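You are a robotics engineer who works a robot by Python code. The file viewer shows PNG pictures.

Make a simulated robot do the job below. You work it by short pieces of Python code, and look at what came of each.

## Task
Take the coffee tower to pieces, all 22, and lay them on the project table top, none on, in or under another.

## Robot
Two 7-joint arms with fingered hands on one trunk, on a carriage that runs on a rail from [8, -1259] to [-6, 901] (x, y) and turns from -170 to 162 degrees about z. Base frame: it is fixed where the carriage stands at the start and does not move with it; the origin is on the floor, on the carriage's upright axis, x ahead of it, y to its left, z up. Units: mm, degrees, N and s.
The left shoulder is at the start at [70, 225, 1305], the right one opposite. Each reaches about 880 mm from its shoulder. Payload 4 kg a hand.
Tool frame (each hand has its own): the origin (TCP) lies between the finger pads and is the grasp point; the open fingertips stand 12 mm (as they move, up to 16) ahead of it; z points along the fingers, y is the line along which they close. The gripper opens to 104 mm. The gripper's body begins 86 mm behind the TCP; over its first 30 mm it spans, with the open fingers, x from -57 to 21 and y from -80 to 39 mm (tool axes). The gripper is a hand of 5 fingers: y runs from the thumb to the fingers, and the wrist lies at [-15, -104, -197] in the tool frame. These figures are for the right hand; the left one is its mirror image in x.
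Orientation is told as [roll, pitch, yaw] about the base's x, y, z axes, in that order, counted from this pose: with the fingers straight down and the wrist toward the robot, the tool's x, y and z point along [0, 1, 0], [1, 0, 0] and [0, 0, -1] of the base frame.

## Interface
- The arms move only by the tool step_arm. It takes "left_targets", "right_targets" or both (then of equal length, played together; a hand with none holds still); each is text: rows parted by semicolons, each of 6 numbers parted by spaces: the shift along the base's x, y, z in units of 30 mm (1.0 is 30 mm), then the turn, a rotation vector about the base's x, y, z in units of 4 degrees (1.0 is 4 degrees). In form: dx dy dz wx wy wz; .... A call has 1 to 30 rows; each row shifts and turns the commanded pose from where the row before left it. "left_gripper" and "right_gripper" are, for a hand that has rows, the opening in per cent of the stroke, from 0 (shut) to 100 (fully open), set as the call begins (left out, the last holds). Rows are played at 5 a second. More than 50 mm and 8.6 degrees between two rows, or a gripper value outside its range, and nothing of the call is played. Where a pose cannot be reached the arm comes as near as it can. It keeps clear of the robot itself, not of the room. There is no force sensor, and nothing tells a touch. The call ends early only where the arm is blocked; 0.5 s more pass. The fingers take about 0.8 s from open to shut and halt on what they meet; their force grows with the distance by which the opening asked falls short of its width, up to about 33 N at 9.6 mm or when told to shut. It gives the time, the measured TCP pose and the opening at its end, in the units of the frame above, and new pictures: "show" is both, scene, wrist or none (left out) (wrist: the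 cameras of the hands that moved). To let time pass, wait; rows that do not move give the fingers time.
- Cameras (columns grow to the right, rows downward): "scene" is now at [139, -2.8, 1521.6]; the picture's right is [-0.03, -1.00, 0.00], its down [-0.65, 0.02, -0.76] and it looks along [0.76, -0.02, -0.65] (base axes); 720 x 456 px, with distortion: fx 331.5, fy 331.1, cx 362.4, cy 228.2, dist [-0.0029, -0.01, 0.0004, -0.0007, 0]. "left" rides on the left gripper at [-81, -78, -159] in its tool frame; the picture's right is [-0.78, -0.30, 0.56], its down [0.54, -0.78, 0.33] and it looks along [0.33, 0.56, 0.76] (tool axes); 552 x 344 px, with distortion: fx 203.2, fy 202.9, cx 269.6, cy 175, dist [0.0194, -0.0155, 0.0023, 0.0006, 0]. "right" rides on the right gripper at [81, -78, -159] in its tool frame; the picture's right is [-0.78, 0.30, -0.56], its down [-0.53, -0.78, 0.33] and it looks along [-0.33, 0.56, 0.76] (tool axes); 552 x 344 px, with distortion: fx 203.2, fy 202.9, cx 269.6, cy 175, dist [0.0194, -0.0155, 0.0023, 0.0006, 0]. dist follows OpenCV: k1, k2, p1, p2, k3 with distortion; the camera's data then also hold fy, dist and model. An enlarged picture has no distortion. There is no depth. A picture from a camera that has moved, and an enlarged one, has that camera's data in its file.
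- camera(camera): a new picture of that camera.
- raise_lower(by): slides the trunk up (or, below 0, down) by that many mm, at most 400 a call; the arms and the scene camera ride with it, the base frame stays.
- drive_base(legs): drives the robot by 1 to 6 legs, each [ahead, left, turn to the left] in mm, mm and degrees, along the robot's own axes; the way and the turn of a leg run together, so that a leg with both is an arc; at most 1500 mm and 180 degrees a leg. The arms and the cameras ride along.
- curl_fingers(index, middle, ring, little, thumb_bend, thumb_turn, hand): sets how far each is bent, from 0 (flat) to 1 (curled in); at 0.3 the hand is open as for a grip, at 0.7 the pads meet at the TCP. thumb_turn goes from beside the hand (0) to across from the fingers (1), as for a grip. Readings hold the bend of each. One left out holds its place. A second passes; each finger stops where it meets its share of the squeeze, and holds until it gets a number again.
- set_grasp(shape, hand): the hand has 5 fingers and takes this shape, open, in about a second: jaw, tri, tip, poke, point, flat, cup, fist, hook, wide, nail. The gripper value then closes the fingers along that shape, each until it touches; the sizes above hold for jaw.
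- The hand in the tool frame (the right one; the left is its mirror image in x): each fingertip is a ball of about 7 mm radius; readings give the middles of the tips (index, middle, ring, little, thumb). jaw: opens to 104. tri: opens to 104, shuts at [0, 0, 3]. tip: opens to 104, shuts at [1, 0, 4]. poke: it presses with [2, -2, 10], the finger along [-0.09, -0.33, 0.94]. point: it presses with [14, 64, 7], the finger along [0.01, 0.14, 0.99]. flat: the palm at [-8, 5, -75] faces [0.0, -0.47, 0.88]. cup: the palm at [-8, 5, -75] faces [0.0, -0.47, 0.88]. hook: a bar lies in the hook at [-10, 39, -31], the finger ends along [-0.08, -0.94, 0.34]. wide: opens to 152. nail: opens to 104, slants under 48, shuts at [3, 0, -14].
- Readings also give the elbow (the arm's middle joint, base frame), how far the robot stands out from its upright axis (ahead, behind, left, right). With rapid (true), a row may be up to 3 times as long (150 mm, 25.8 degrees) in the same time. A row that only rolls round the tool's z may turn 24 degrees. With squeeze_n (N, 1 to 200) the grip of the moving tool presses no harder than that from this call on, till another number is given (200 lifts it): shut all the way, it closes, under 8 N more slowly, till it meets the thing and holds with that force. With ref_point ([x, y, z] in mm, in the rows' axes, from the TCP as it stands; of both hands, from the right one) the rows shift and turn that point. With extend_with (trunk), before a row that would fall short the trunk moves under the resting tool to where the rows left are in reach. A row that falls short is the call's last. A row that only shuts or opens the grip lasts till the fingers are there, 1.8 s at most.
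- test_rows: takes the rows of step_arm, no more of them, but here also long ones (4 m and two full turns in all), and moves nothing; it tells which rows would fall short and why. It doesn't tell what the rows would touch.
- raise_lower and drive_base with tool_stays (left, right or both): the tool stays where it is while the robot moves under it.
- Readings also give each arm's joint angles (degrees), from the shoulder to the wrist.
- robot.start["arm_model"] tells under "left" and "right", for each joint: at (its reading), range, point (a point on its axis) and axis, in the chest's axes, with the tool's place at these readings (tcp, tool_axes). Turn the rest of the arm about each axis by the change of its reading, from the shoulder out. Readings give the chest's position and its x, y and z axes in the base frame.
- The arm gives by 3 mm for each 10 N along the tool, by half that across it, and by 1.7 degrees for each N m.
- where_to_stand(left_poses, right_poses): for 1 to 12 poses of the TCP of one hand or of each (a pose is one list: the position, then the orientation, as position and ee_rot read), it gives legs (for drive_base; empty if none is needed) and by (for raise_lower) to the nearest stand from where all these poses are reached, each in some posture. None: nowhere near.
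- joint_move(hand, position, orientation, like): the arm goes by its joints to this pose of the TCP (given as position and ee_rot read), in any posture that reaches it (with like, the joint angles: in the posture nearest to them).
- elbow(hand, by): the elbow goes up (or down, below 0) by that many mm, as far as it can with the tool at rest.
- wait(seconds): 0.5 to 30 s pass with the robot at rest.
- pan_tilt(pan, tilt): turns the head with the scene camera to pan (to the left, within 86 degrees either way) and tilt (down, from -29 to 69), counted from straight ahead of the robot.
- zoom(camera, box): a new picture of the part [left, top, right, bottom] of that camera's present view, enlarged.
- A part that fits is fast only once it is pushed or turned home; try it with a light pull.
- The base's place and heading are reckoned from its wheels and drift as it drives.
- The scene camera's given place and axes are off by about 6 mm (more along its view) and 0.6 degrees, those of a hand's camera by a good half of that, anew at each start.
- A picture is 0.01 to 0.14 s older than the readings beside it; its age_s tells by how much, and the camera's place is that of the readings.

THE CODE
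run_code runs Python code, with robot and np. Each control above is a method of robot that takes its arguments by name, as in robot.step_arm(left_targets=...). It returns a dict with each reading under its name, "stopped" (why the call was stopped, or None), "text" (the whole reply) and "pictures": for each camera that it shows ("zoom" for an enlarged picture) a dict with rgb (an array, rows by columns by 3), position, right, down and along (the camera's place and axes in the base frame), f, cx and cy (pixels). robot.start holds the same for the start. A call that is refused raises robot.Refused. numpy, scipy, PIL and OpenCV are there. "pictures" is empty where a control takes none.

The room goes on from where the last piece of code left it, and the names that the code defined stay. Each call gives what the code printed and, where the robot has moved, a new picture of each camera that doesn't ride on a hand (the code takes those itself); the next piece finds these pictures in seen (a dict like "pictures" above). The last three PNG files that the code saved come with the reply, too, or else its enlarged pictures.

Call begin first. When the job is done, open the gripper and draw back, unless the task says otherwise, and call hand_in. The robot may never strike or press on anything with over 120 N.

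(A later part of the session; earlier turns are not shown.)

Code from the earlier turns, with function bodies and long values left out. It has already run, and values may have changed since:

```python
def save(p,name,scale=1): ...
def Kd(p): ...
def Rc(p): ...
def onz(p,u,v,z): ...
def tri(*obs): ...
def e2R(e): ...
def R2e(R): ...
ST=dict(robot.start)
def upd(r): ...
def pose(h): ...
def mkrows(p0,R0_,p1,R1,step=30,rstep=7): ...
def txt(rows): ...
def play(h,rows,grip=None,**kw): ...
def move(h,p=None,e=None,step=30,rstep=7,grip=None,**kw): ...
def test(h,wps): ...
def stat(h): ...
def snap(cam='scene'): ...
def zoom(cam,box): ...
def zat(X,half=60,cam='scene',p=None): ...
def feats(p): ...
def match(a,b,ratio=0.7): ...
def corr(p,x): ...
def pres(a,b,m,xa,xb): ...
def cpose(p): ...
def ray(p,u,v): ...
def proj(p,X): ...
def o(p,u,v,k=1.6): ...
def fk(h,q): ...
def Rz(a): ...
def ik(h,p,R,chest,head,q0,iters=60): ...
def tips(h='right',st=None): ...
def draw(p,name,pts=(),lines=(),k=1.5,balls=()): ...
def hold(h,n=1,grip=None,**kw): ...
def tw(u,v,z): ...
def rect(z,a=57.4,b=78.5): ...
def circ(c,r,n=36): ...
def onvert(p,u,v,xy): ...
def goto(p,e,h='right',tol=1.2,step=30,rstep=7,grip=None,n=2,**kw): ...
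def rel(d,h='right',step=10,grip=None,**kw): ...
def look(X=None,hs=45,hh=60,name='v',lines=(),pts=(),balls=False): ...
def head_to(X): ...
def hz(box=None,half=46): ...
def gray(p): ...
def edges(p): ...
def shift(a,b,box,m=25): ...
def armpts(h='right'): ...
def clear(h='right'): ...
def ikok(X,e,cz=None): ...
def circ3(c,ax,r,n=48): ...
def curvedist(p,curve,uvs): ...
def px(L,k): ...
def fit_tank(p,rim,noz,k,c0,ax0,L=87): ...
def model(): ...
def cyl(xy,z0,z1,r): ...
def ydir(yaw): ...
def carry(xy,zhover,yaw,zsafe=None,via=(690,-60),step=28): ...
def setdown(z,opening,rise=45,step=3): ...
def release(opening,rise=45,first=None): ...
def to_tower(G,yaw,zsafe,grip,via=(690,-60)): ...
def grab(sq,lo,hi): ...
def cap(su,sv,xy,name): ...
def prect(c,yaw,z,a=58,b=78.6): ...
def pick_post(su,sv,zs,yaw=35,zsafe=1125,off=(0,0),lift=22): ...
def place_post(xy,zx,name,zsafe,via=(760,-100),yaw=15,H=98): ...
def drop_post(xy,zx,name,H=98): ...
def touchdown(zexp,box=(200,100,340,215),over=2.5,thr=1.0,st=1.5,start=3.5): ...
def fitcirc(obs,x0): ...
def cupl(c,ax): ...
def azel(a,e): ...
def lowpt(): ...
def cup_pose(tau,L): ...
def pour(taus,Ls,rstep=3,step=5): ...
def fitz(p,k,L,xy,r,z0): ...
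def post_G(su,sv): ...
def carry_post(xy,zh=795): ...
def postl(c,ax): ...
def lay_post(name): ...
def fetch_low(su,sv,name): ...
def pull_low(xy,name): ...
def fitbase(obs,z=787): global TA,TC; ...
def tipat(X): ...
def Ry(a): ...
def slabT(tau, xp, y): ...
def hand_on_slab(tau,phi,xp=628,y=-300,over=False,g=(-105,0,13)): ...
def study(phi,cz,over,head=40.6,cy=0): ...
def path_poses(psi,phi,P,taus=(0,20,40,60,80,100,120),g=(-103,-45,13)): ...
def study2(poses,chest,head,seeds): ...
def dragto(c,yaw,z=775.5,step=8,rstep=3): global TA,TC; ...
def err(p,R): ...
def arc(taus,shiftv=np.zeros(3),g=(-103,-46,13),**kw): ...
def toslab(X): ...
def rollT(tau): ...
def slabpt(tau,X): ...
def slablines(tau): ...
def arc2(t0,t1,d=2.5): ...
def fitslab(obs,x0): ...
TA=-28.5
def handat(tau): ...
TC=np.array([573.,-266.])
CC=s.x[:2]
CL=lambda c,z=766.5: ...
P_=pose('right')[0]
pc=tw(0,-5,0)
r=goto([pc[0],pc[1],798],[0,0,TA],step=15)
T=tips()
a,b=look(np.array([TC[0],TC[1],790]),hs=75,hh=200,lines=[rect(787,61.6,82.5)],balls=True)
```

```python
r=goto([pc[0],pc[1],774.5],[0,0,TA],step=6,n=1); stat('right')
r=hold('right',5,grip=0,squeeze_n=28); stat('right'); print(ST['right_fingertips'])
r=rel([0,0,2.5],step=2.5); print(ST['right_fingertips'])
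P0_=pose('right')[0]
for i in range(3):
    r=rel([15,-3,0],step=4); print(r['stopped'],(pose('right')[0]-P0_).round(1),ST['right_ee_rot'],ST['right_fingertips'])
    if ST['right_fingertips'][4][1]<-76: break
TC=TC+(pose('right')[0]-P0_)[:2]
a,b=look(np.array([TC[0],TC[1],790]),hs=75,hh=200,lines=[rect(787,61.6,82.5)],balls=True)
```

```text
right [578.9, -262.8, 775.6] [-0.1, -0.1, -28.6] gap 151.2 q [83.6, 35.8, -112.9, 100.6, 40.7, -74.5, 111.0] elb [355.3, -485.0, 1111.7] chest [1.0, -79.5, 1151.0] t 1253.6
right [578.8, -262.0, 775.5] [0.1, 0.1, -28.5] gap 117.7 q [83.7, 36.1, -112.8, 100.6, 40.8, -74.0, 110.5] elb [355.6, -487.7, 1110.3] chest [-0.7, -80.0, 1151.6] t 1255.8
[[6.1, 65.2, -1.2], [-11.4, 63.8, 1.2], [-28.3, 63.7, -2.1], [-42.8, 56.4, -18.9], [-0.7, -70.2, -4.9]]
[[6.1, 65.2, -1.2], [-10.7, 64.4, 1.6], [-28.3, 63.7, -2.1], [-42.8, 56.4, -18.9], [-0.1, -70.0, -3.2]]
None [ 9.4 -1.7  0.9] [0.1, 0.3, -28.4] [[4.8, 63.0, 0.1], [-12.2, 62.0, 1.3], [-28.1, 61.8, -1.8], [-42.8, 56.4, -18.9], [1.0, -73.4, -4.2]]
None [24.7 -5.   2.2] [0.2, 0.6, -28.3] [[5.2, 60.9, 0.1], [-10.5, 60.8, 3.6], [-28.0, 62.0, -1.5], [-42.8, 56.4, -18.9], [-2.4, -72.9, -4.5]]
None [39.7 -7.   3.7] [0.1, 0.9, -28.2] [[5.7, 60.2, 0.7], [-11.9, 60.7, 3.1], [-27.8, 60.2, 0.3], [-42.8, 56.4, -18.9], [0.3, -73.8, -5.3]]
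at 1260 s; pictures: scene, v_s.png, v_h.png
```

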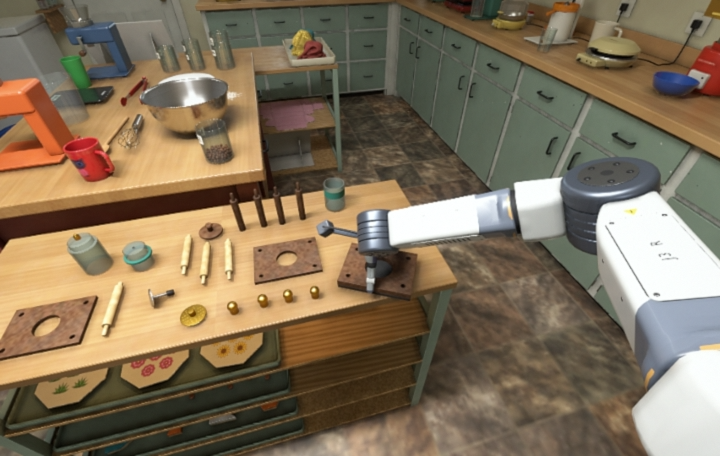

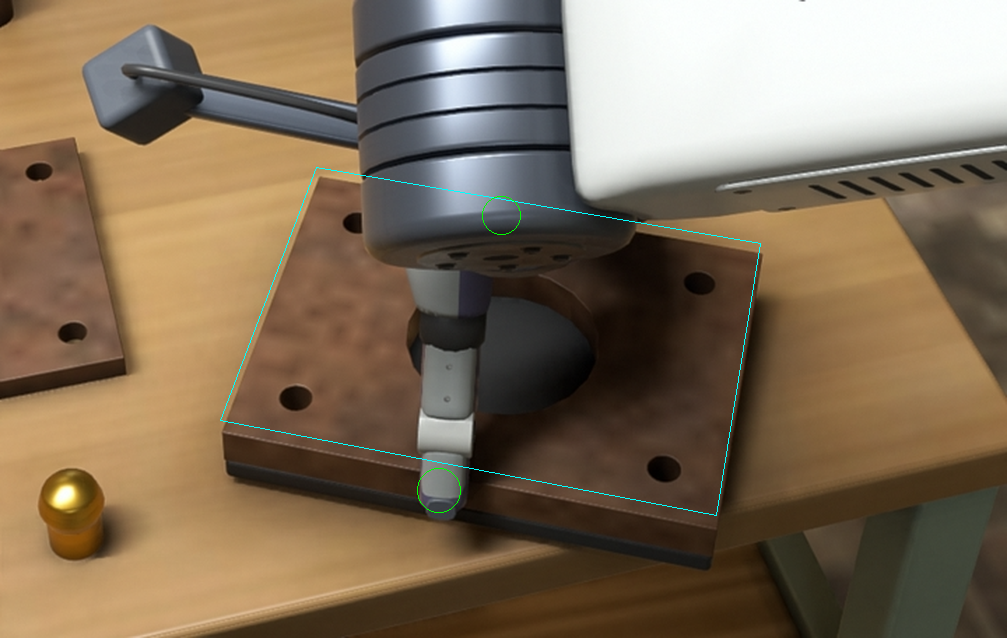

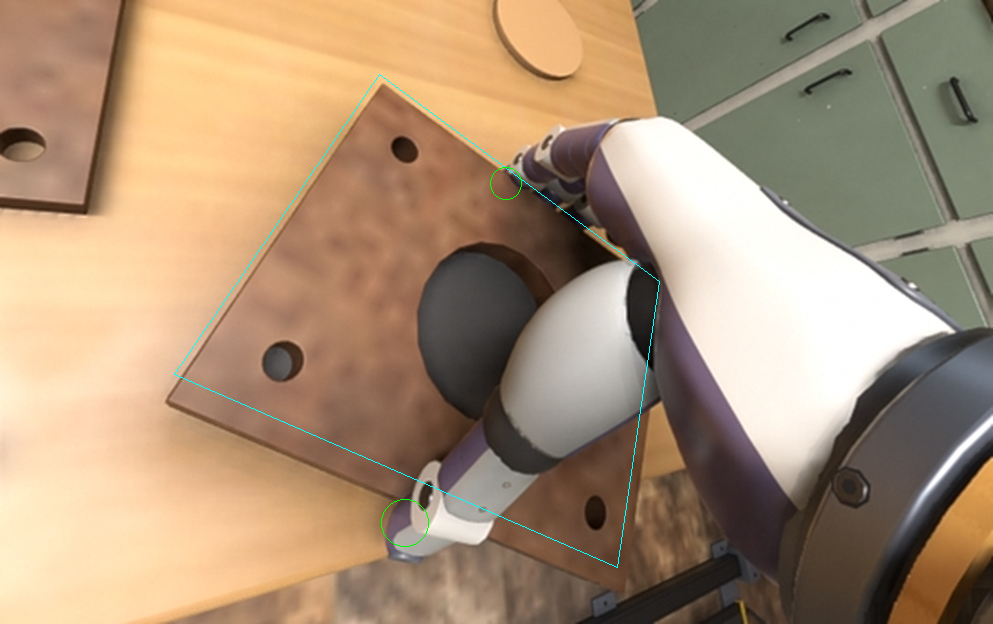

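```python
for i in range(4):
    P_,R_=pose('right'); e_=R2e(R_)
    r=move('right',P_+[9.5,-2,-0.3],Rz(3.5)@R_,step=3,rstep=1.5); print(r['stopped'],(pose('right')[0]-P0_).round(1),ST['right_ee_rot'],ST['right_fingertips'])
    if ST['right_fingertips'][4][1]<-78: break
P_=pose('right')[0];TA=ST['right_ee_rot'][2];TC=P_[:2]-(Rz(TA)@[5,5,0])[:2];print(TC,TA)
a,b=look(np.array([TC[0],TC[1],790]),hs=85,hh=200,lines=[rect(787,61.6,82.5)],balls=True)
```

```text
None [48.3 -9.4  5.1] [0.4, 1.2, -25.3] [[5.3, 59.7, 1.4], [-11.9, 60.7, 3.1], [-28.1, 59.2, -0.1], [-42.8, 56.4, -18.9], [1.2, -73.4, -4.9]]
None [58.  -9.7  5.6] [0.4, 1.8, -21.5] [[5.3, 59.7, 1.4], [-11.9, 59.6, 2.8], [-28.1, 59.2, -0.1], [-42.8, 56.4, -18.9], [3.3, -73.1, -3.9]]
None [ 66.2 -10.8   6. ] [0.8, 2.0, -18.1] [[5.0, 59.2, 1.6], [-11.9, 58.4, 2.9], [-28.0, 57.5, 1.1], [-42.8, 56.4, -18.9], [7.2, -73.0, -3.8]]
None [ 80.2 -12.9  11. ] [1.1, 1.7, -14.6] [[6.0, 49.1, 4.9], [-11.4, 51.1, 4.9], [-27.1, 55.3, 0.0], [-43.1, 50.8, -15.8], [4.7, -68.2, -1.8]]
[ 653.6 -279.3] -14.6
at 1265 s; pictures: scene, v_s.png, v_h.png
```

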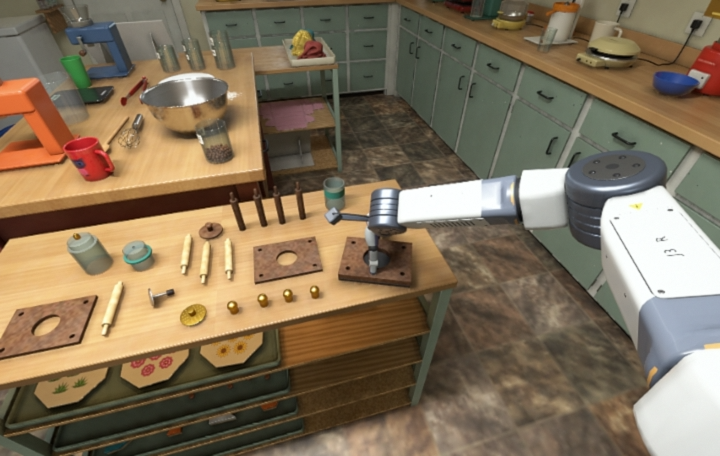

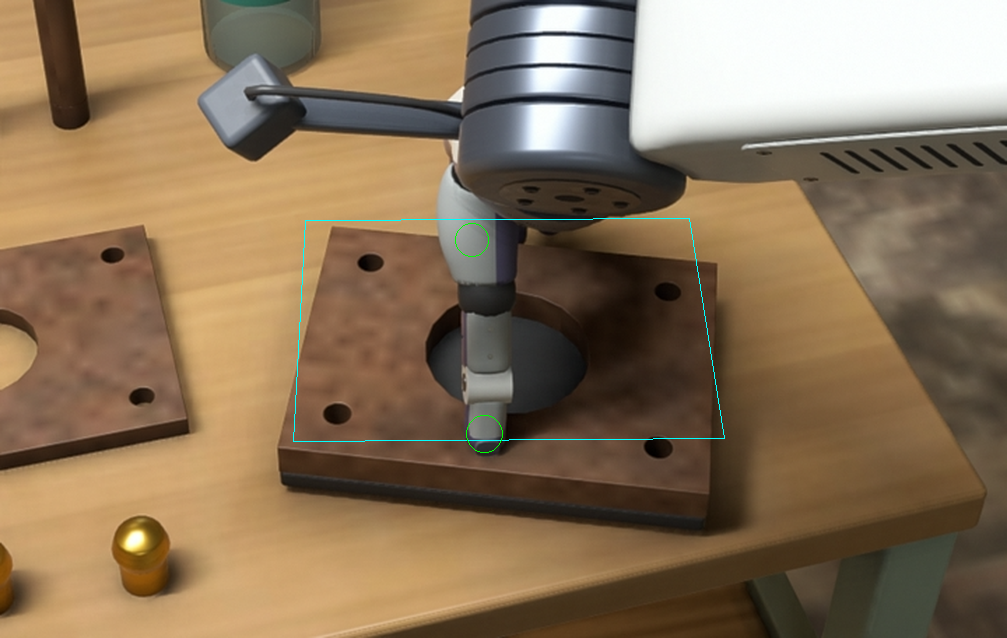

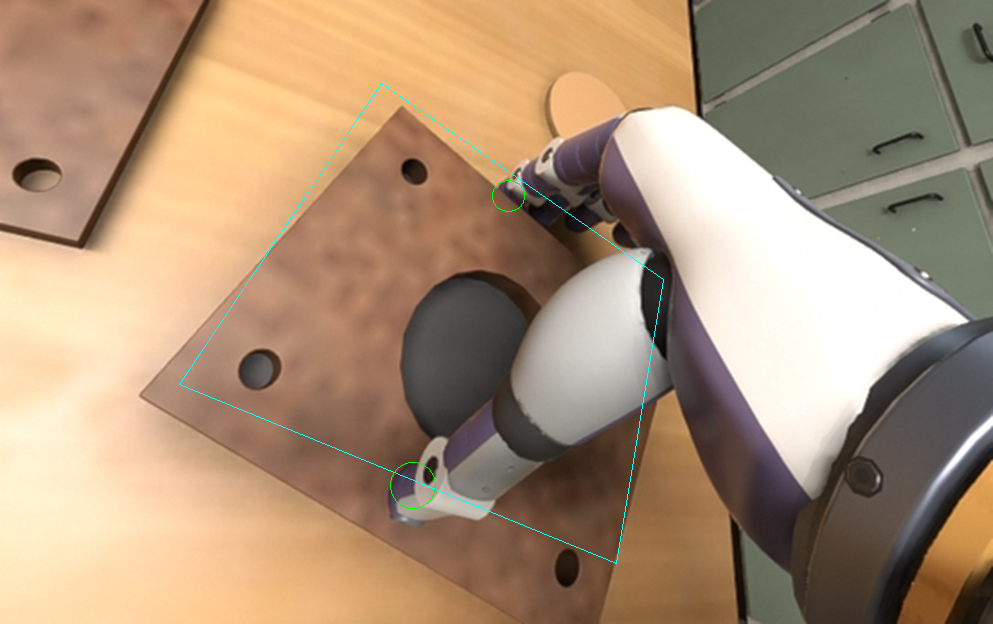

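```python
r=rel([0,0,12],step=4,grip=90); r=rel([0,0,30],step=10,grip=100); stat('right')
r=move('right',[600,-420,980],[0,0,0],step=25); stat('right')
r=upd(robot.set_grasp(shape='jaw',hand='right'))
r=move('right',[450,-560,1030],[0,0,-10],step=30); stat('right')
a=zat([670,-290,775],half=85); draw(a,'a.png',lines=[np.array([[541,-100,761],[541,-440,761]])],k=1.6)
```

```text
right [662.3, -279.9, 818.5] [0.3, -0.1, -14.7] gap 151.5 q [89.8, 36.2, -112.4, 87.5, 50.2, -57.6, 85.6] elb [357.3, -487.7, 1140.4] chest [1.0, -79.7, 1147.8] t 1267.9
right [600.9, -420.4, 979.9] [0.0, 0.0, 0.1] gap 151.5 q [109.0, 65.5, -109.8, 102.2, 72.6, -56.9, 43.5] elb [224.8, -605.3, 1194.0] chest [0.5, -78.8, 1151.9] t 1270.2
right [449.6, -560.2, 1030.1] [0.0, -0.3, -9.9] gap 99.2 q [117.5, 97.9, -99.5, 116.7, 76.5, -74.8, 29.5] elb [51.9, -645.1, 1126.8] chest [-0.6, -78.5, 1143.4] t 1273.2
at 1273 s; pictures: scene, a.png
```

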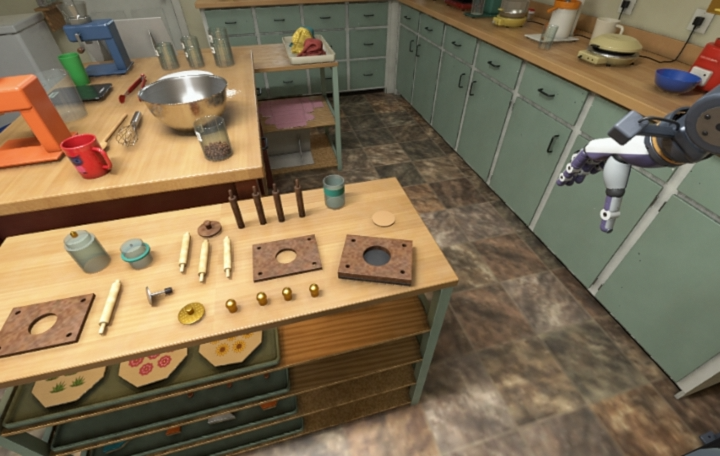

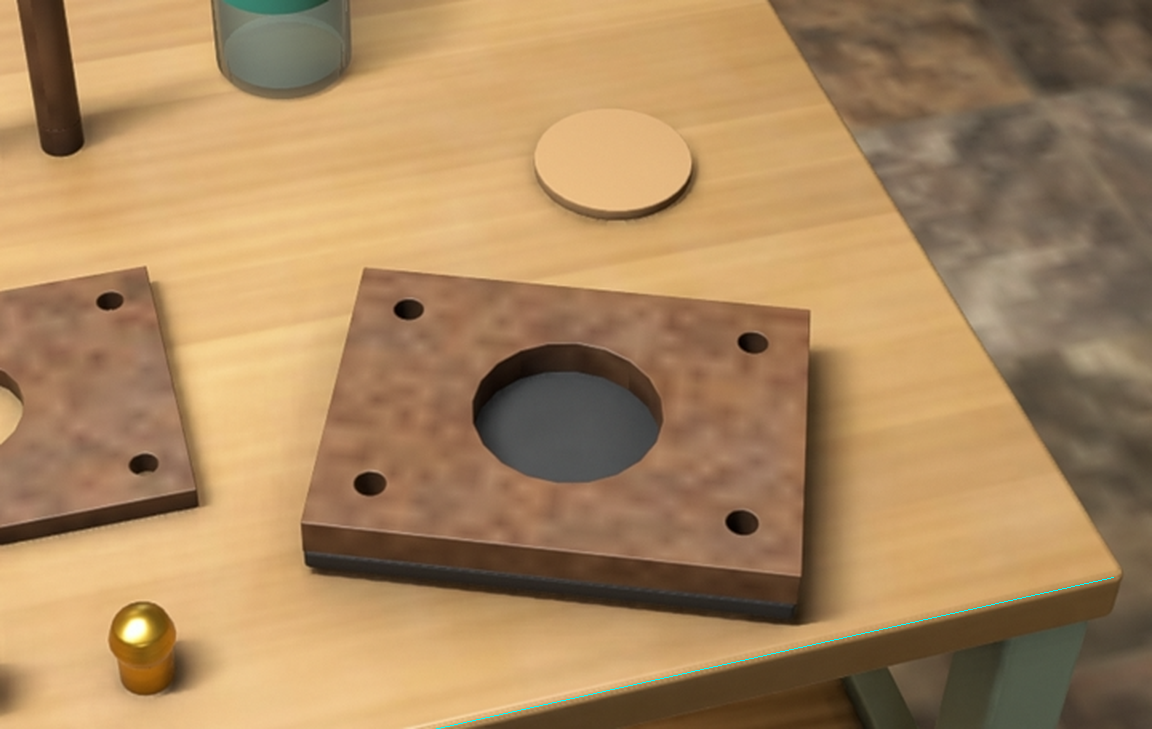

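```python
r=move('left',[330,560,1200],[0,0,20],step=35); stat('left')
r=upd(robot.wait(seconds=3))
r=upd(robot.pan_tilt(pan=12,tilt=42))
a=zat([730,330,780],half=105); save(a,'a.png',1.6)
b=zat([720,30,790],half=115); save(b,'b.png',1.6)
c=zat([730,-230,790],half=125); save(c,'c.png',1.6)
print(ST['right_finger_gap'],ST['left_finger_gap'])
```

```text
left [331.0, 560.7, 1199.2] [0.1, -0.1, 20.3] gap 104.0 q [130.9, 96.5, -75.5, 90.6, 77.1, -108.3, 5.9] elb [50.7, 487.5, 1134.4] chest [-0.6, -78.4, 1143.4] t 1274.7
99.2 104.0
at 1279 s; pictures: scene, a.png, b.png, c.png
```

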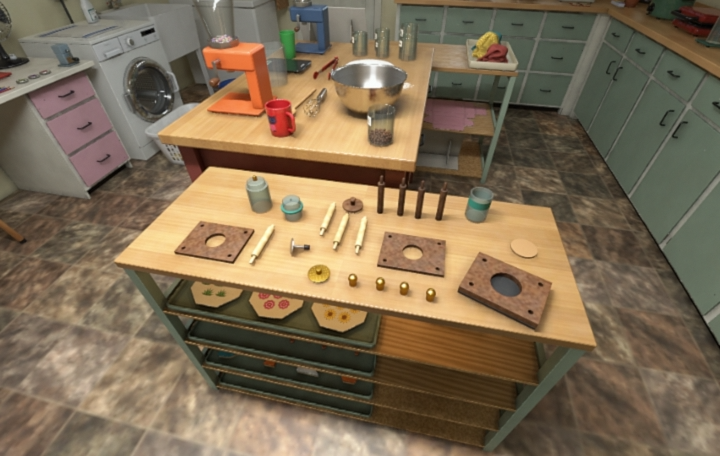

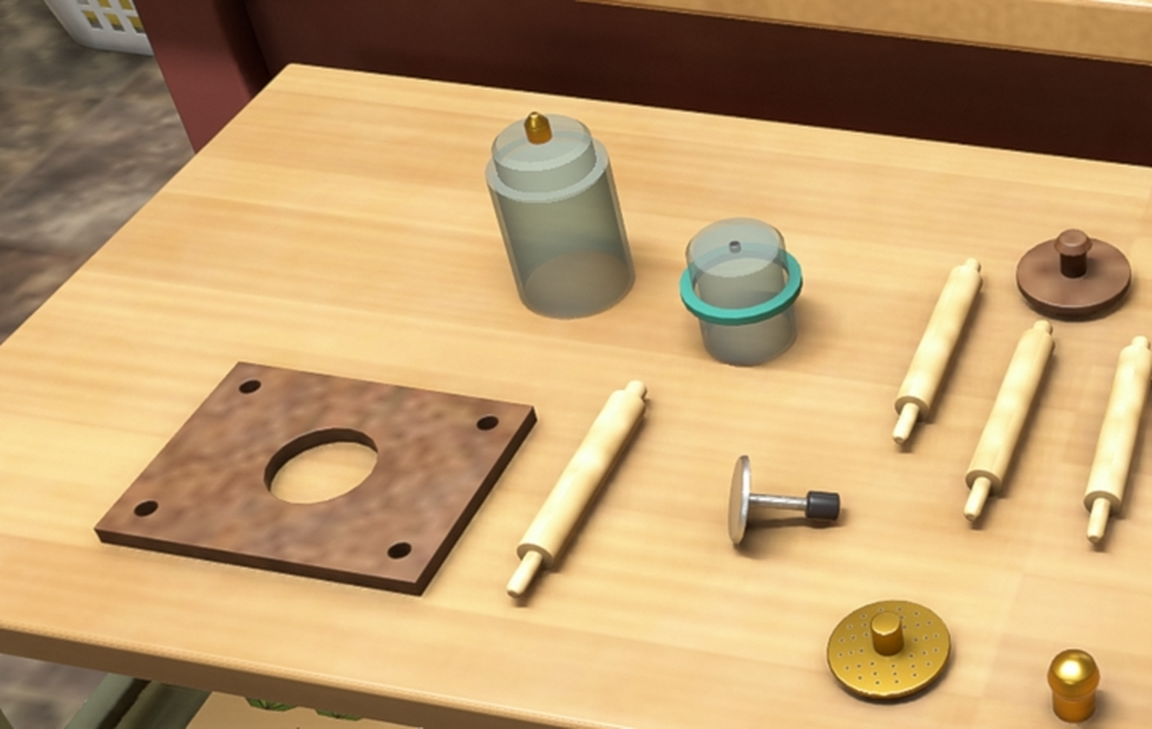

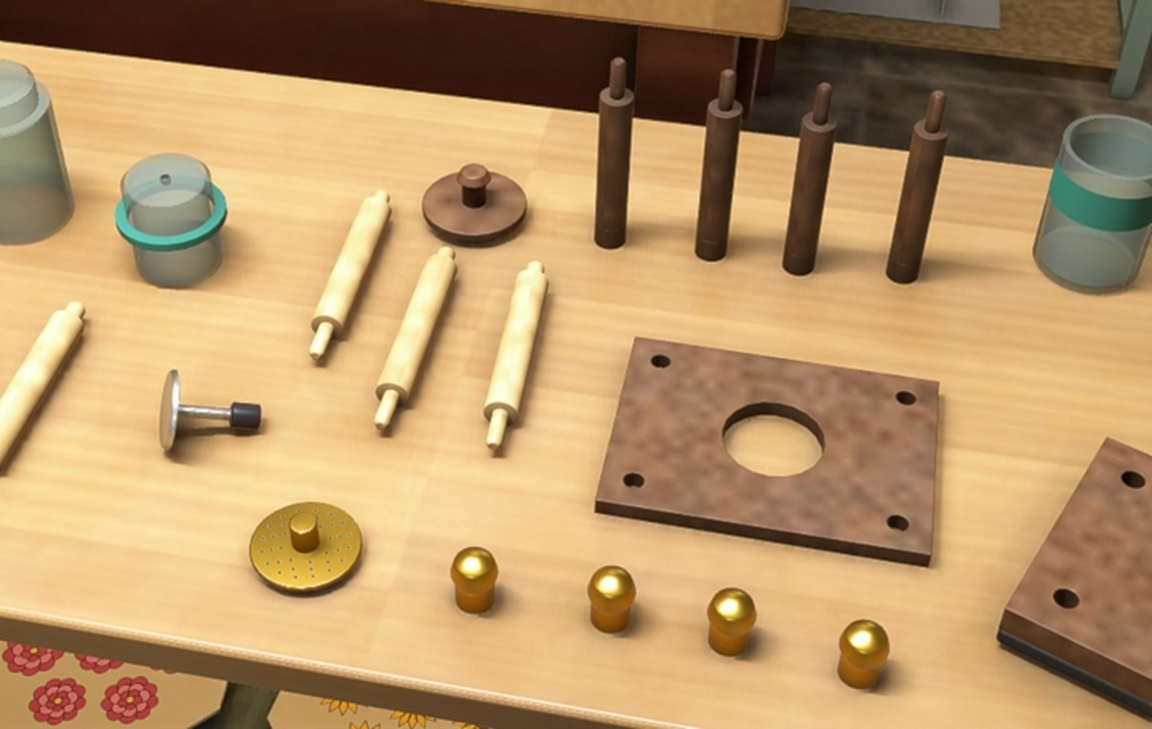

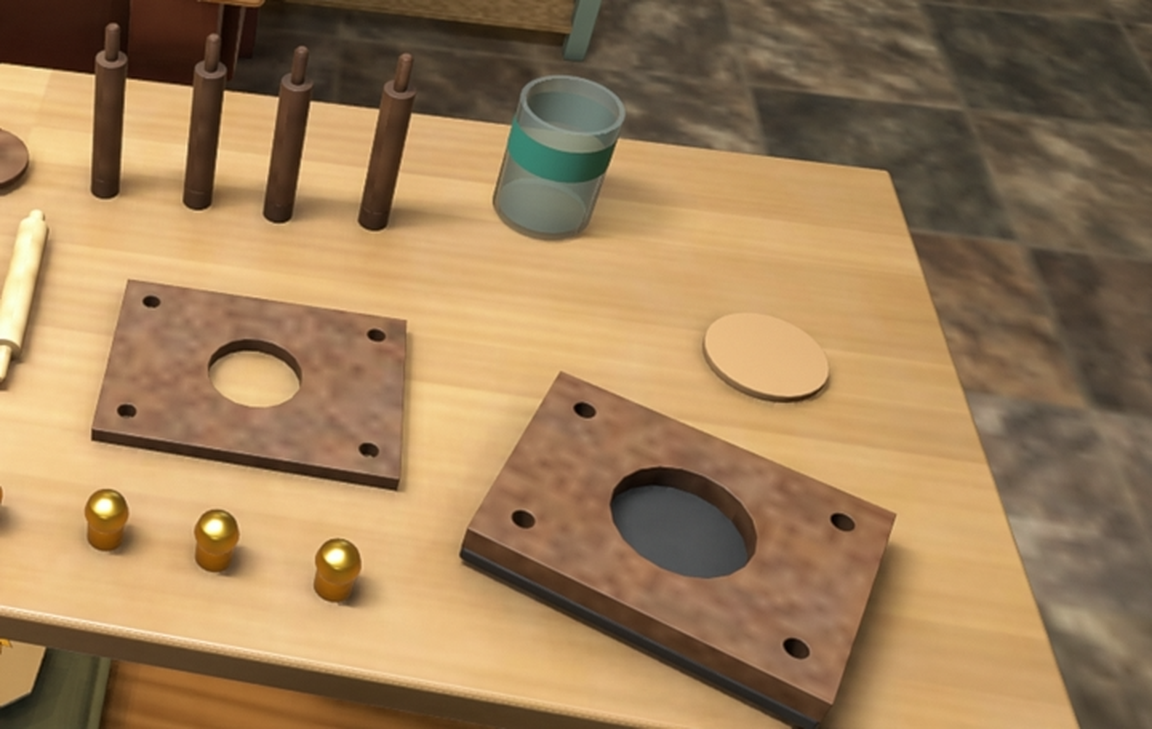

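Request:
hand_in()

```text
Handed in.
```

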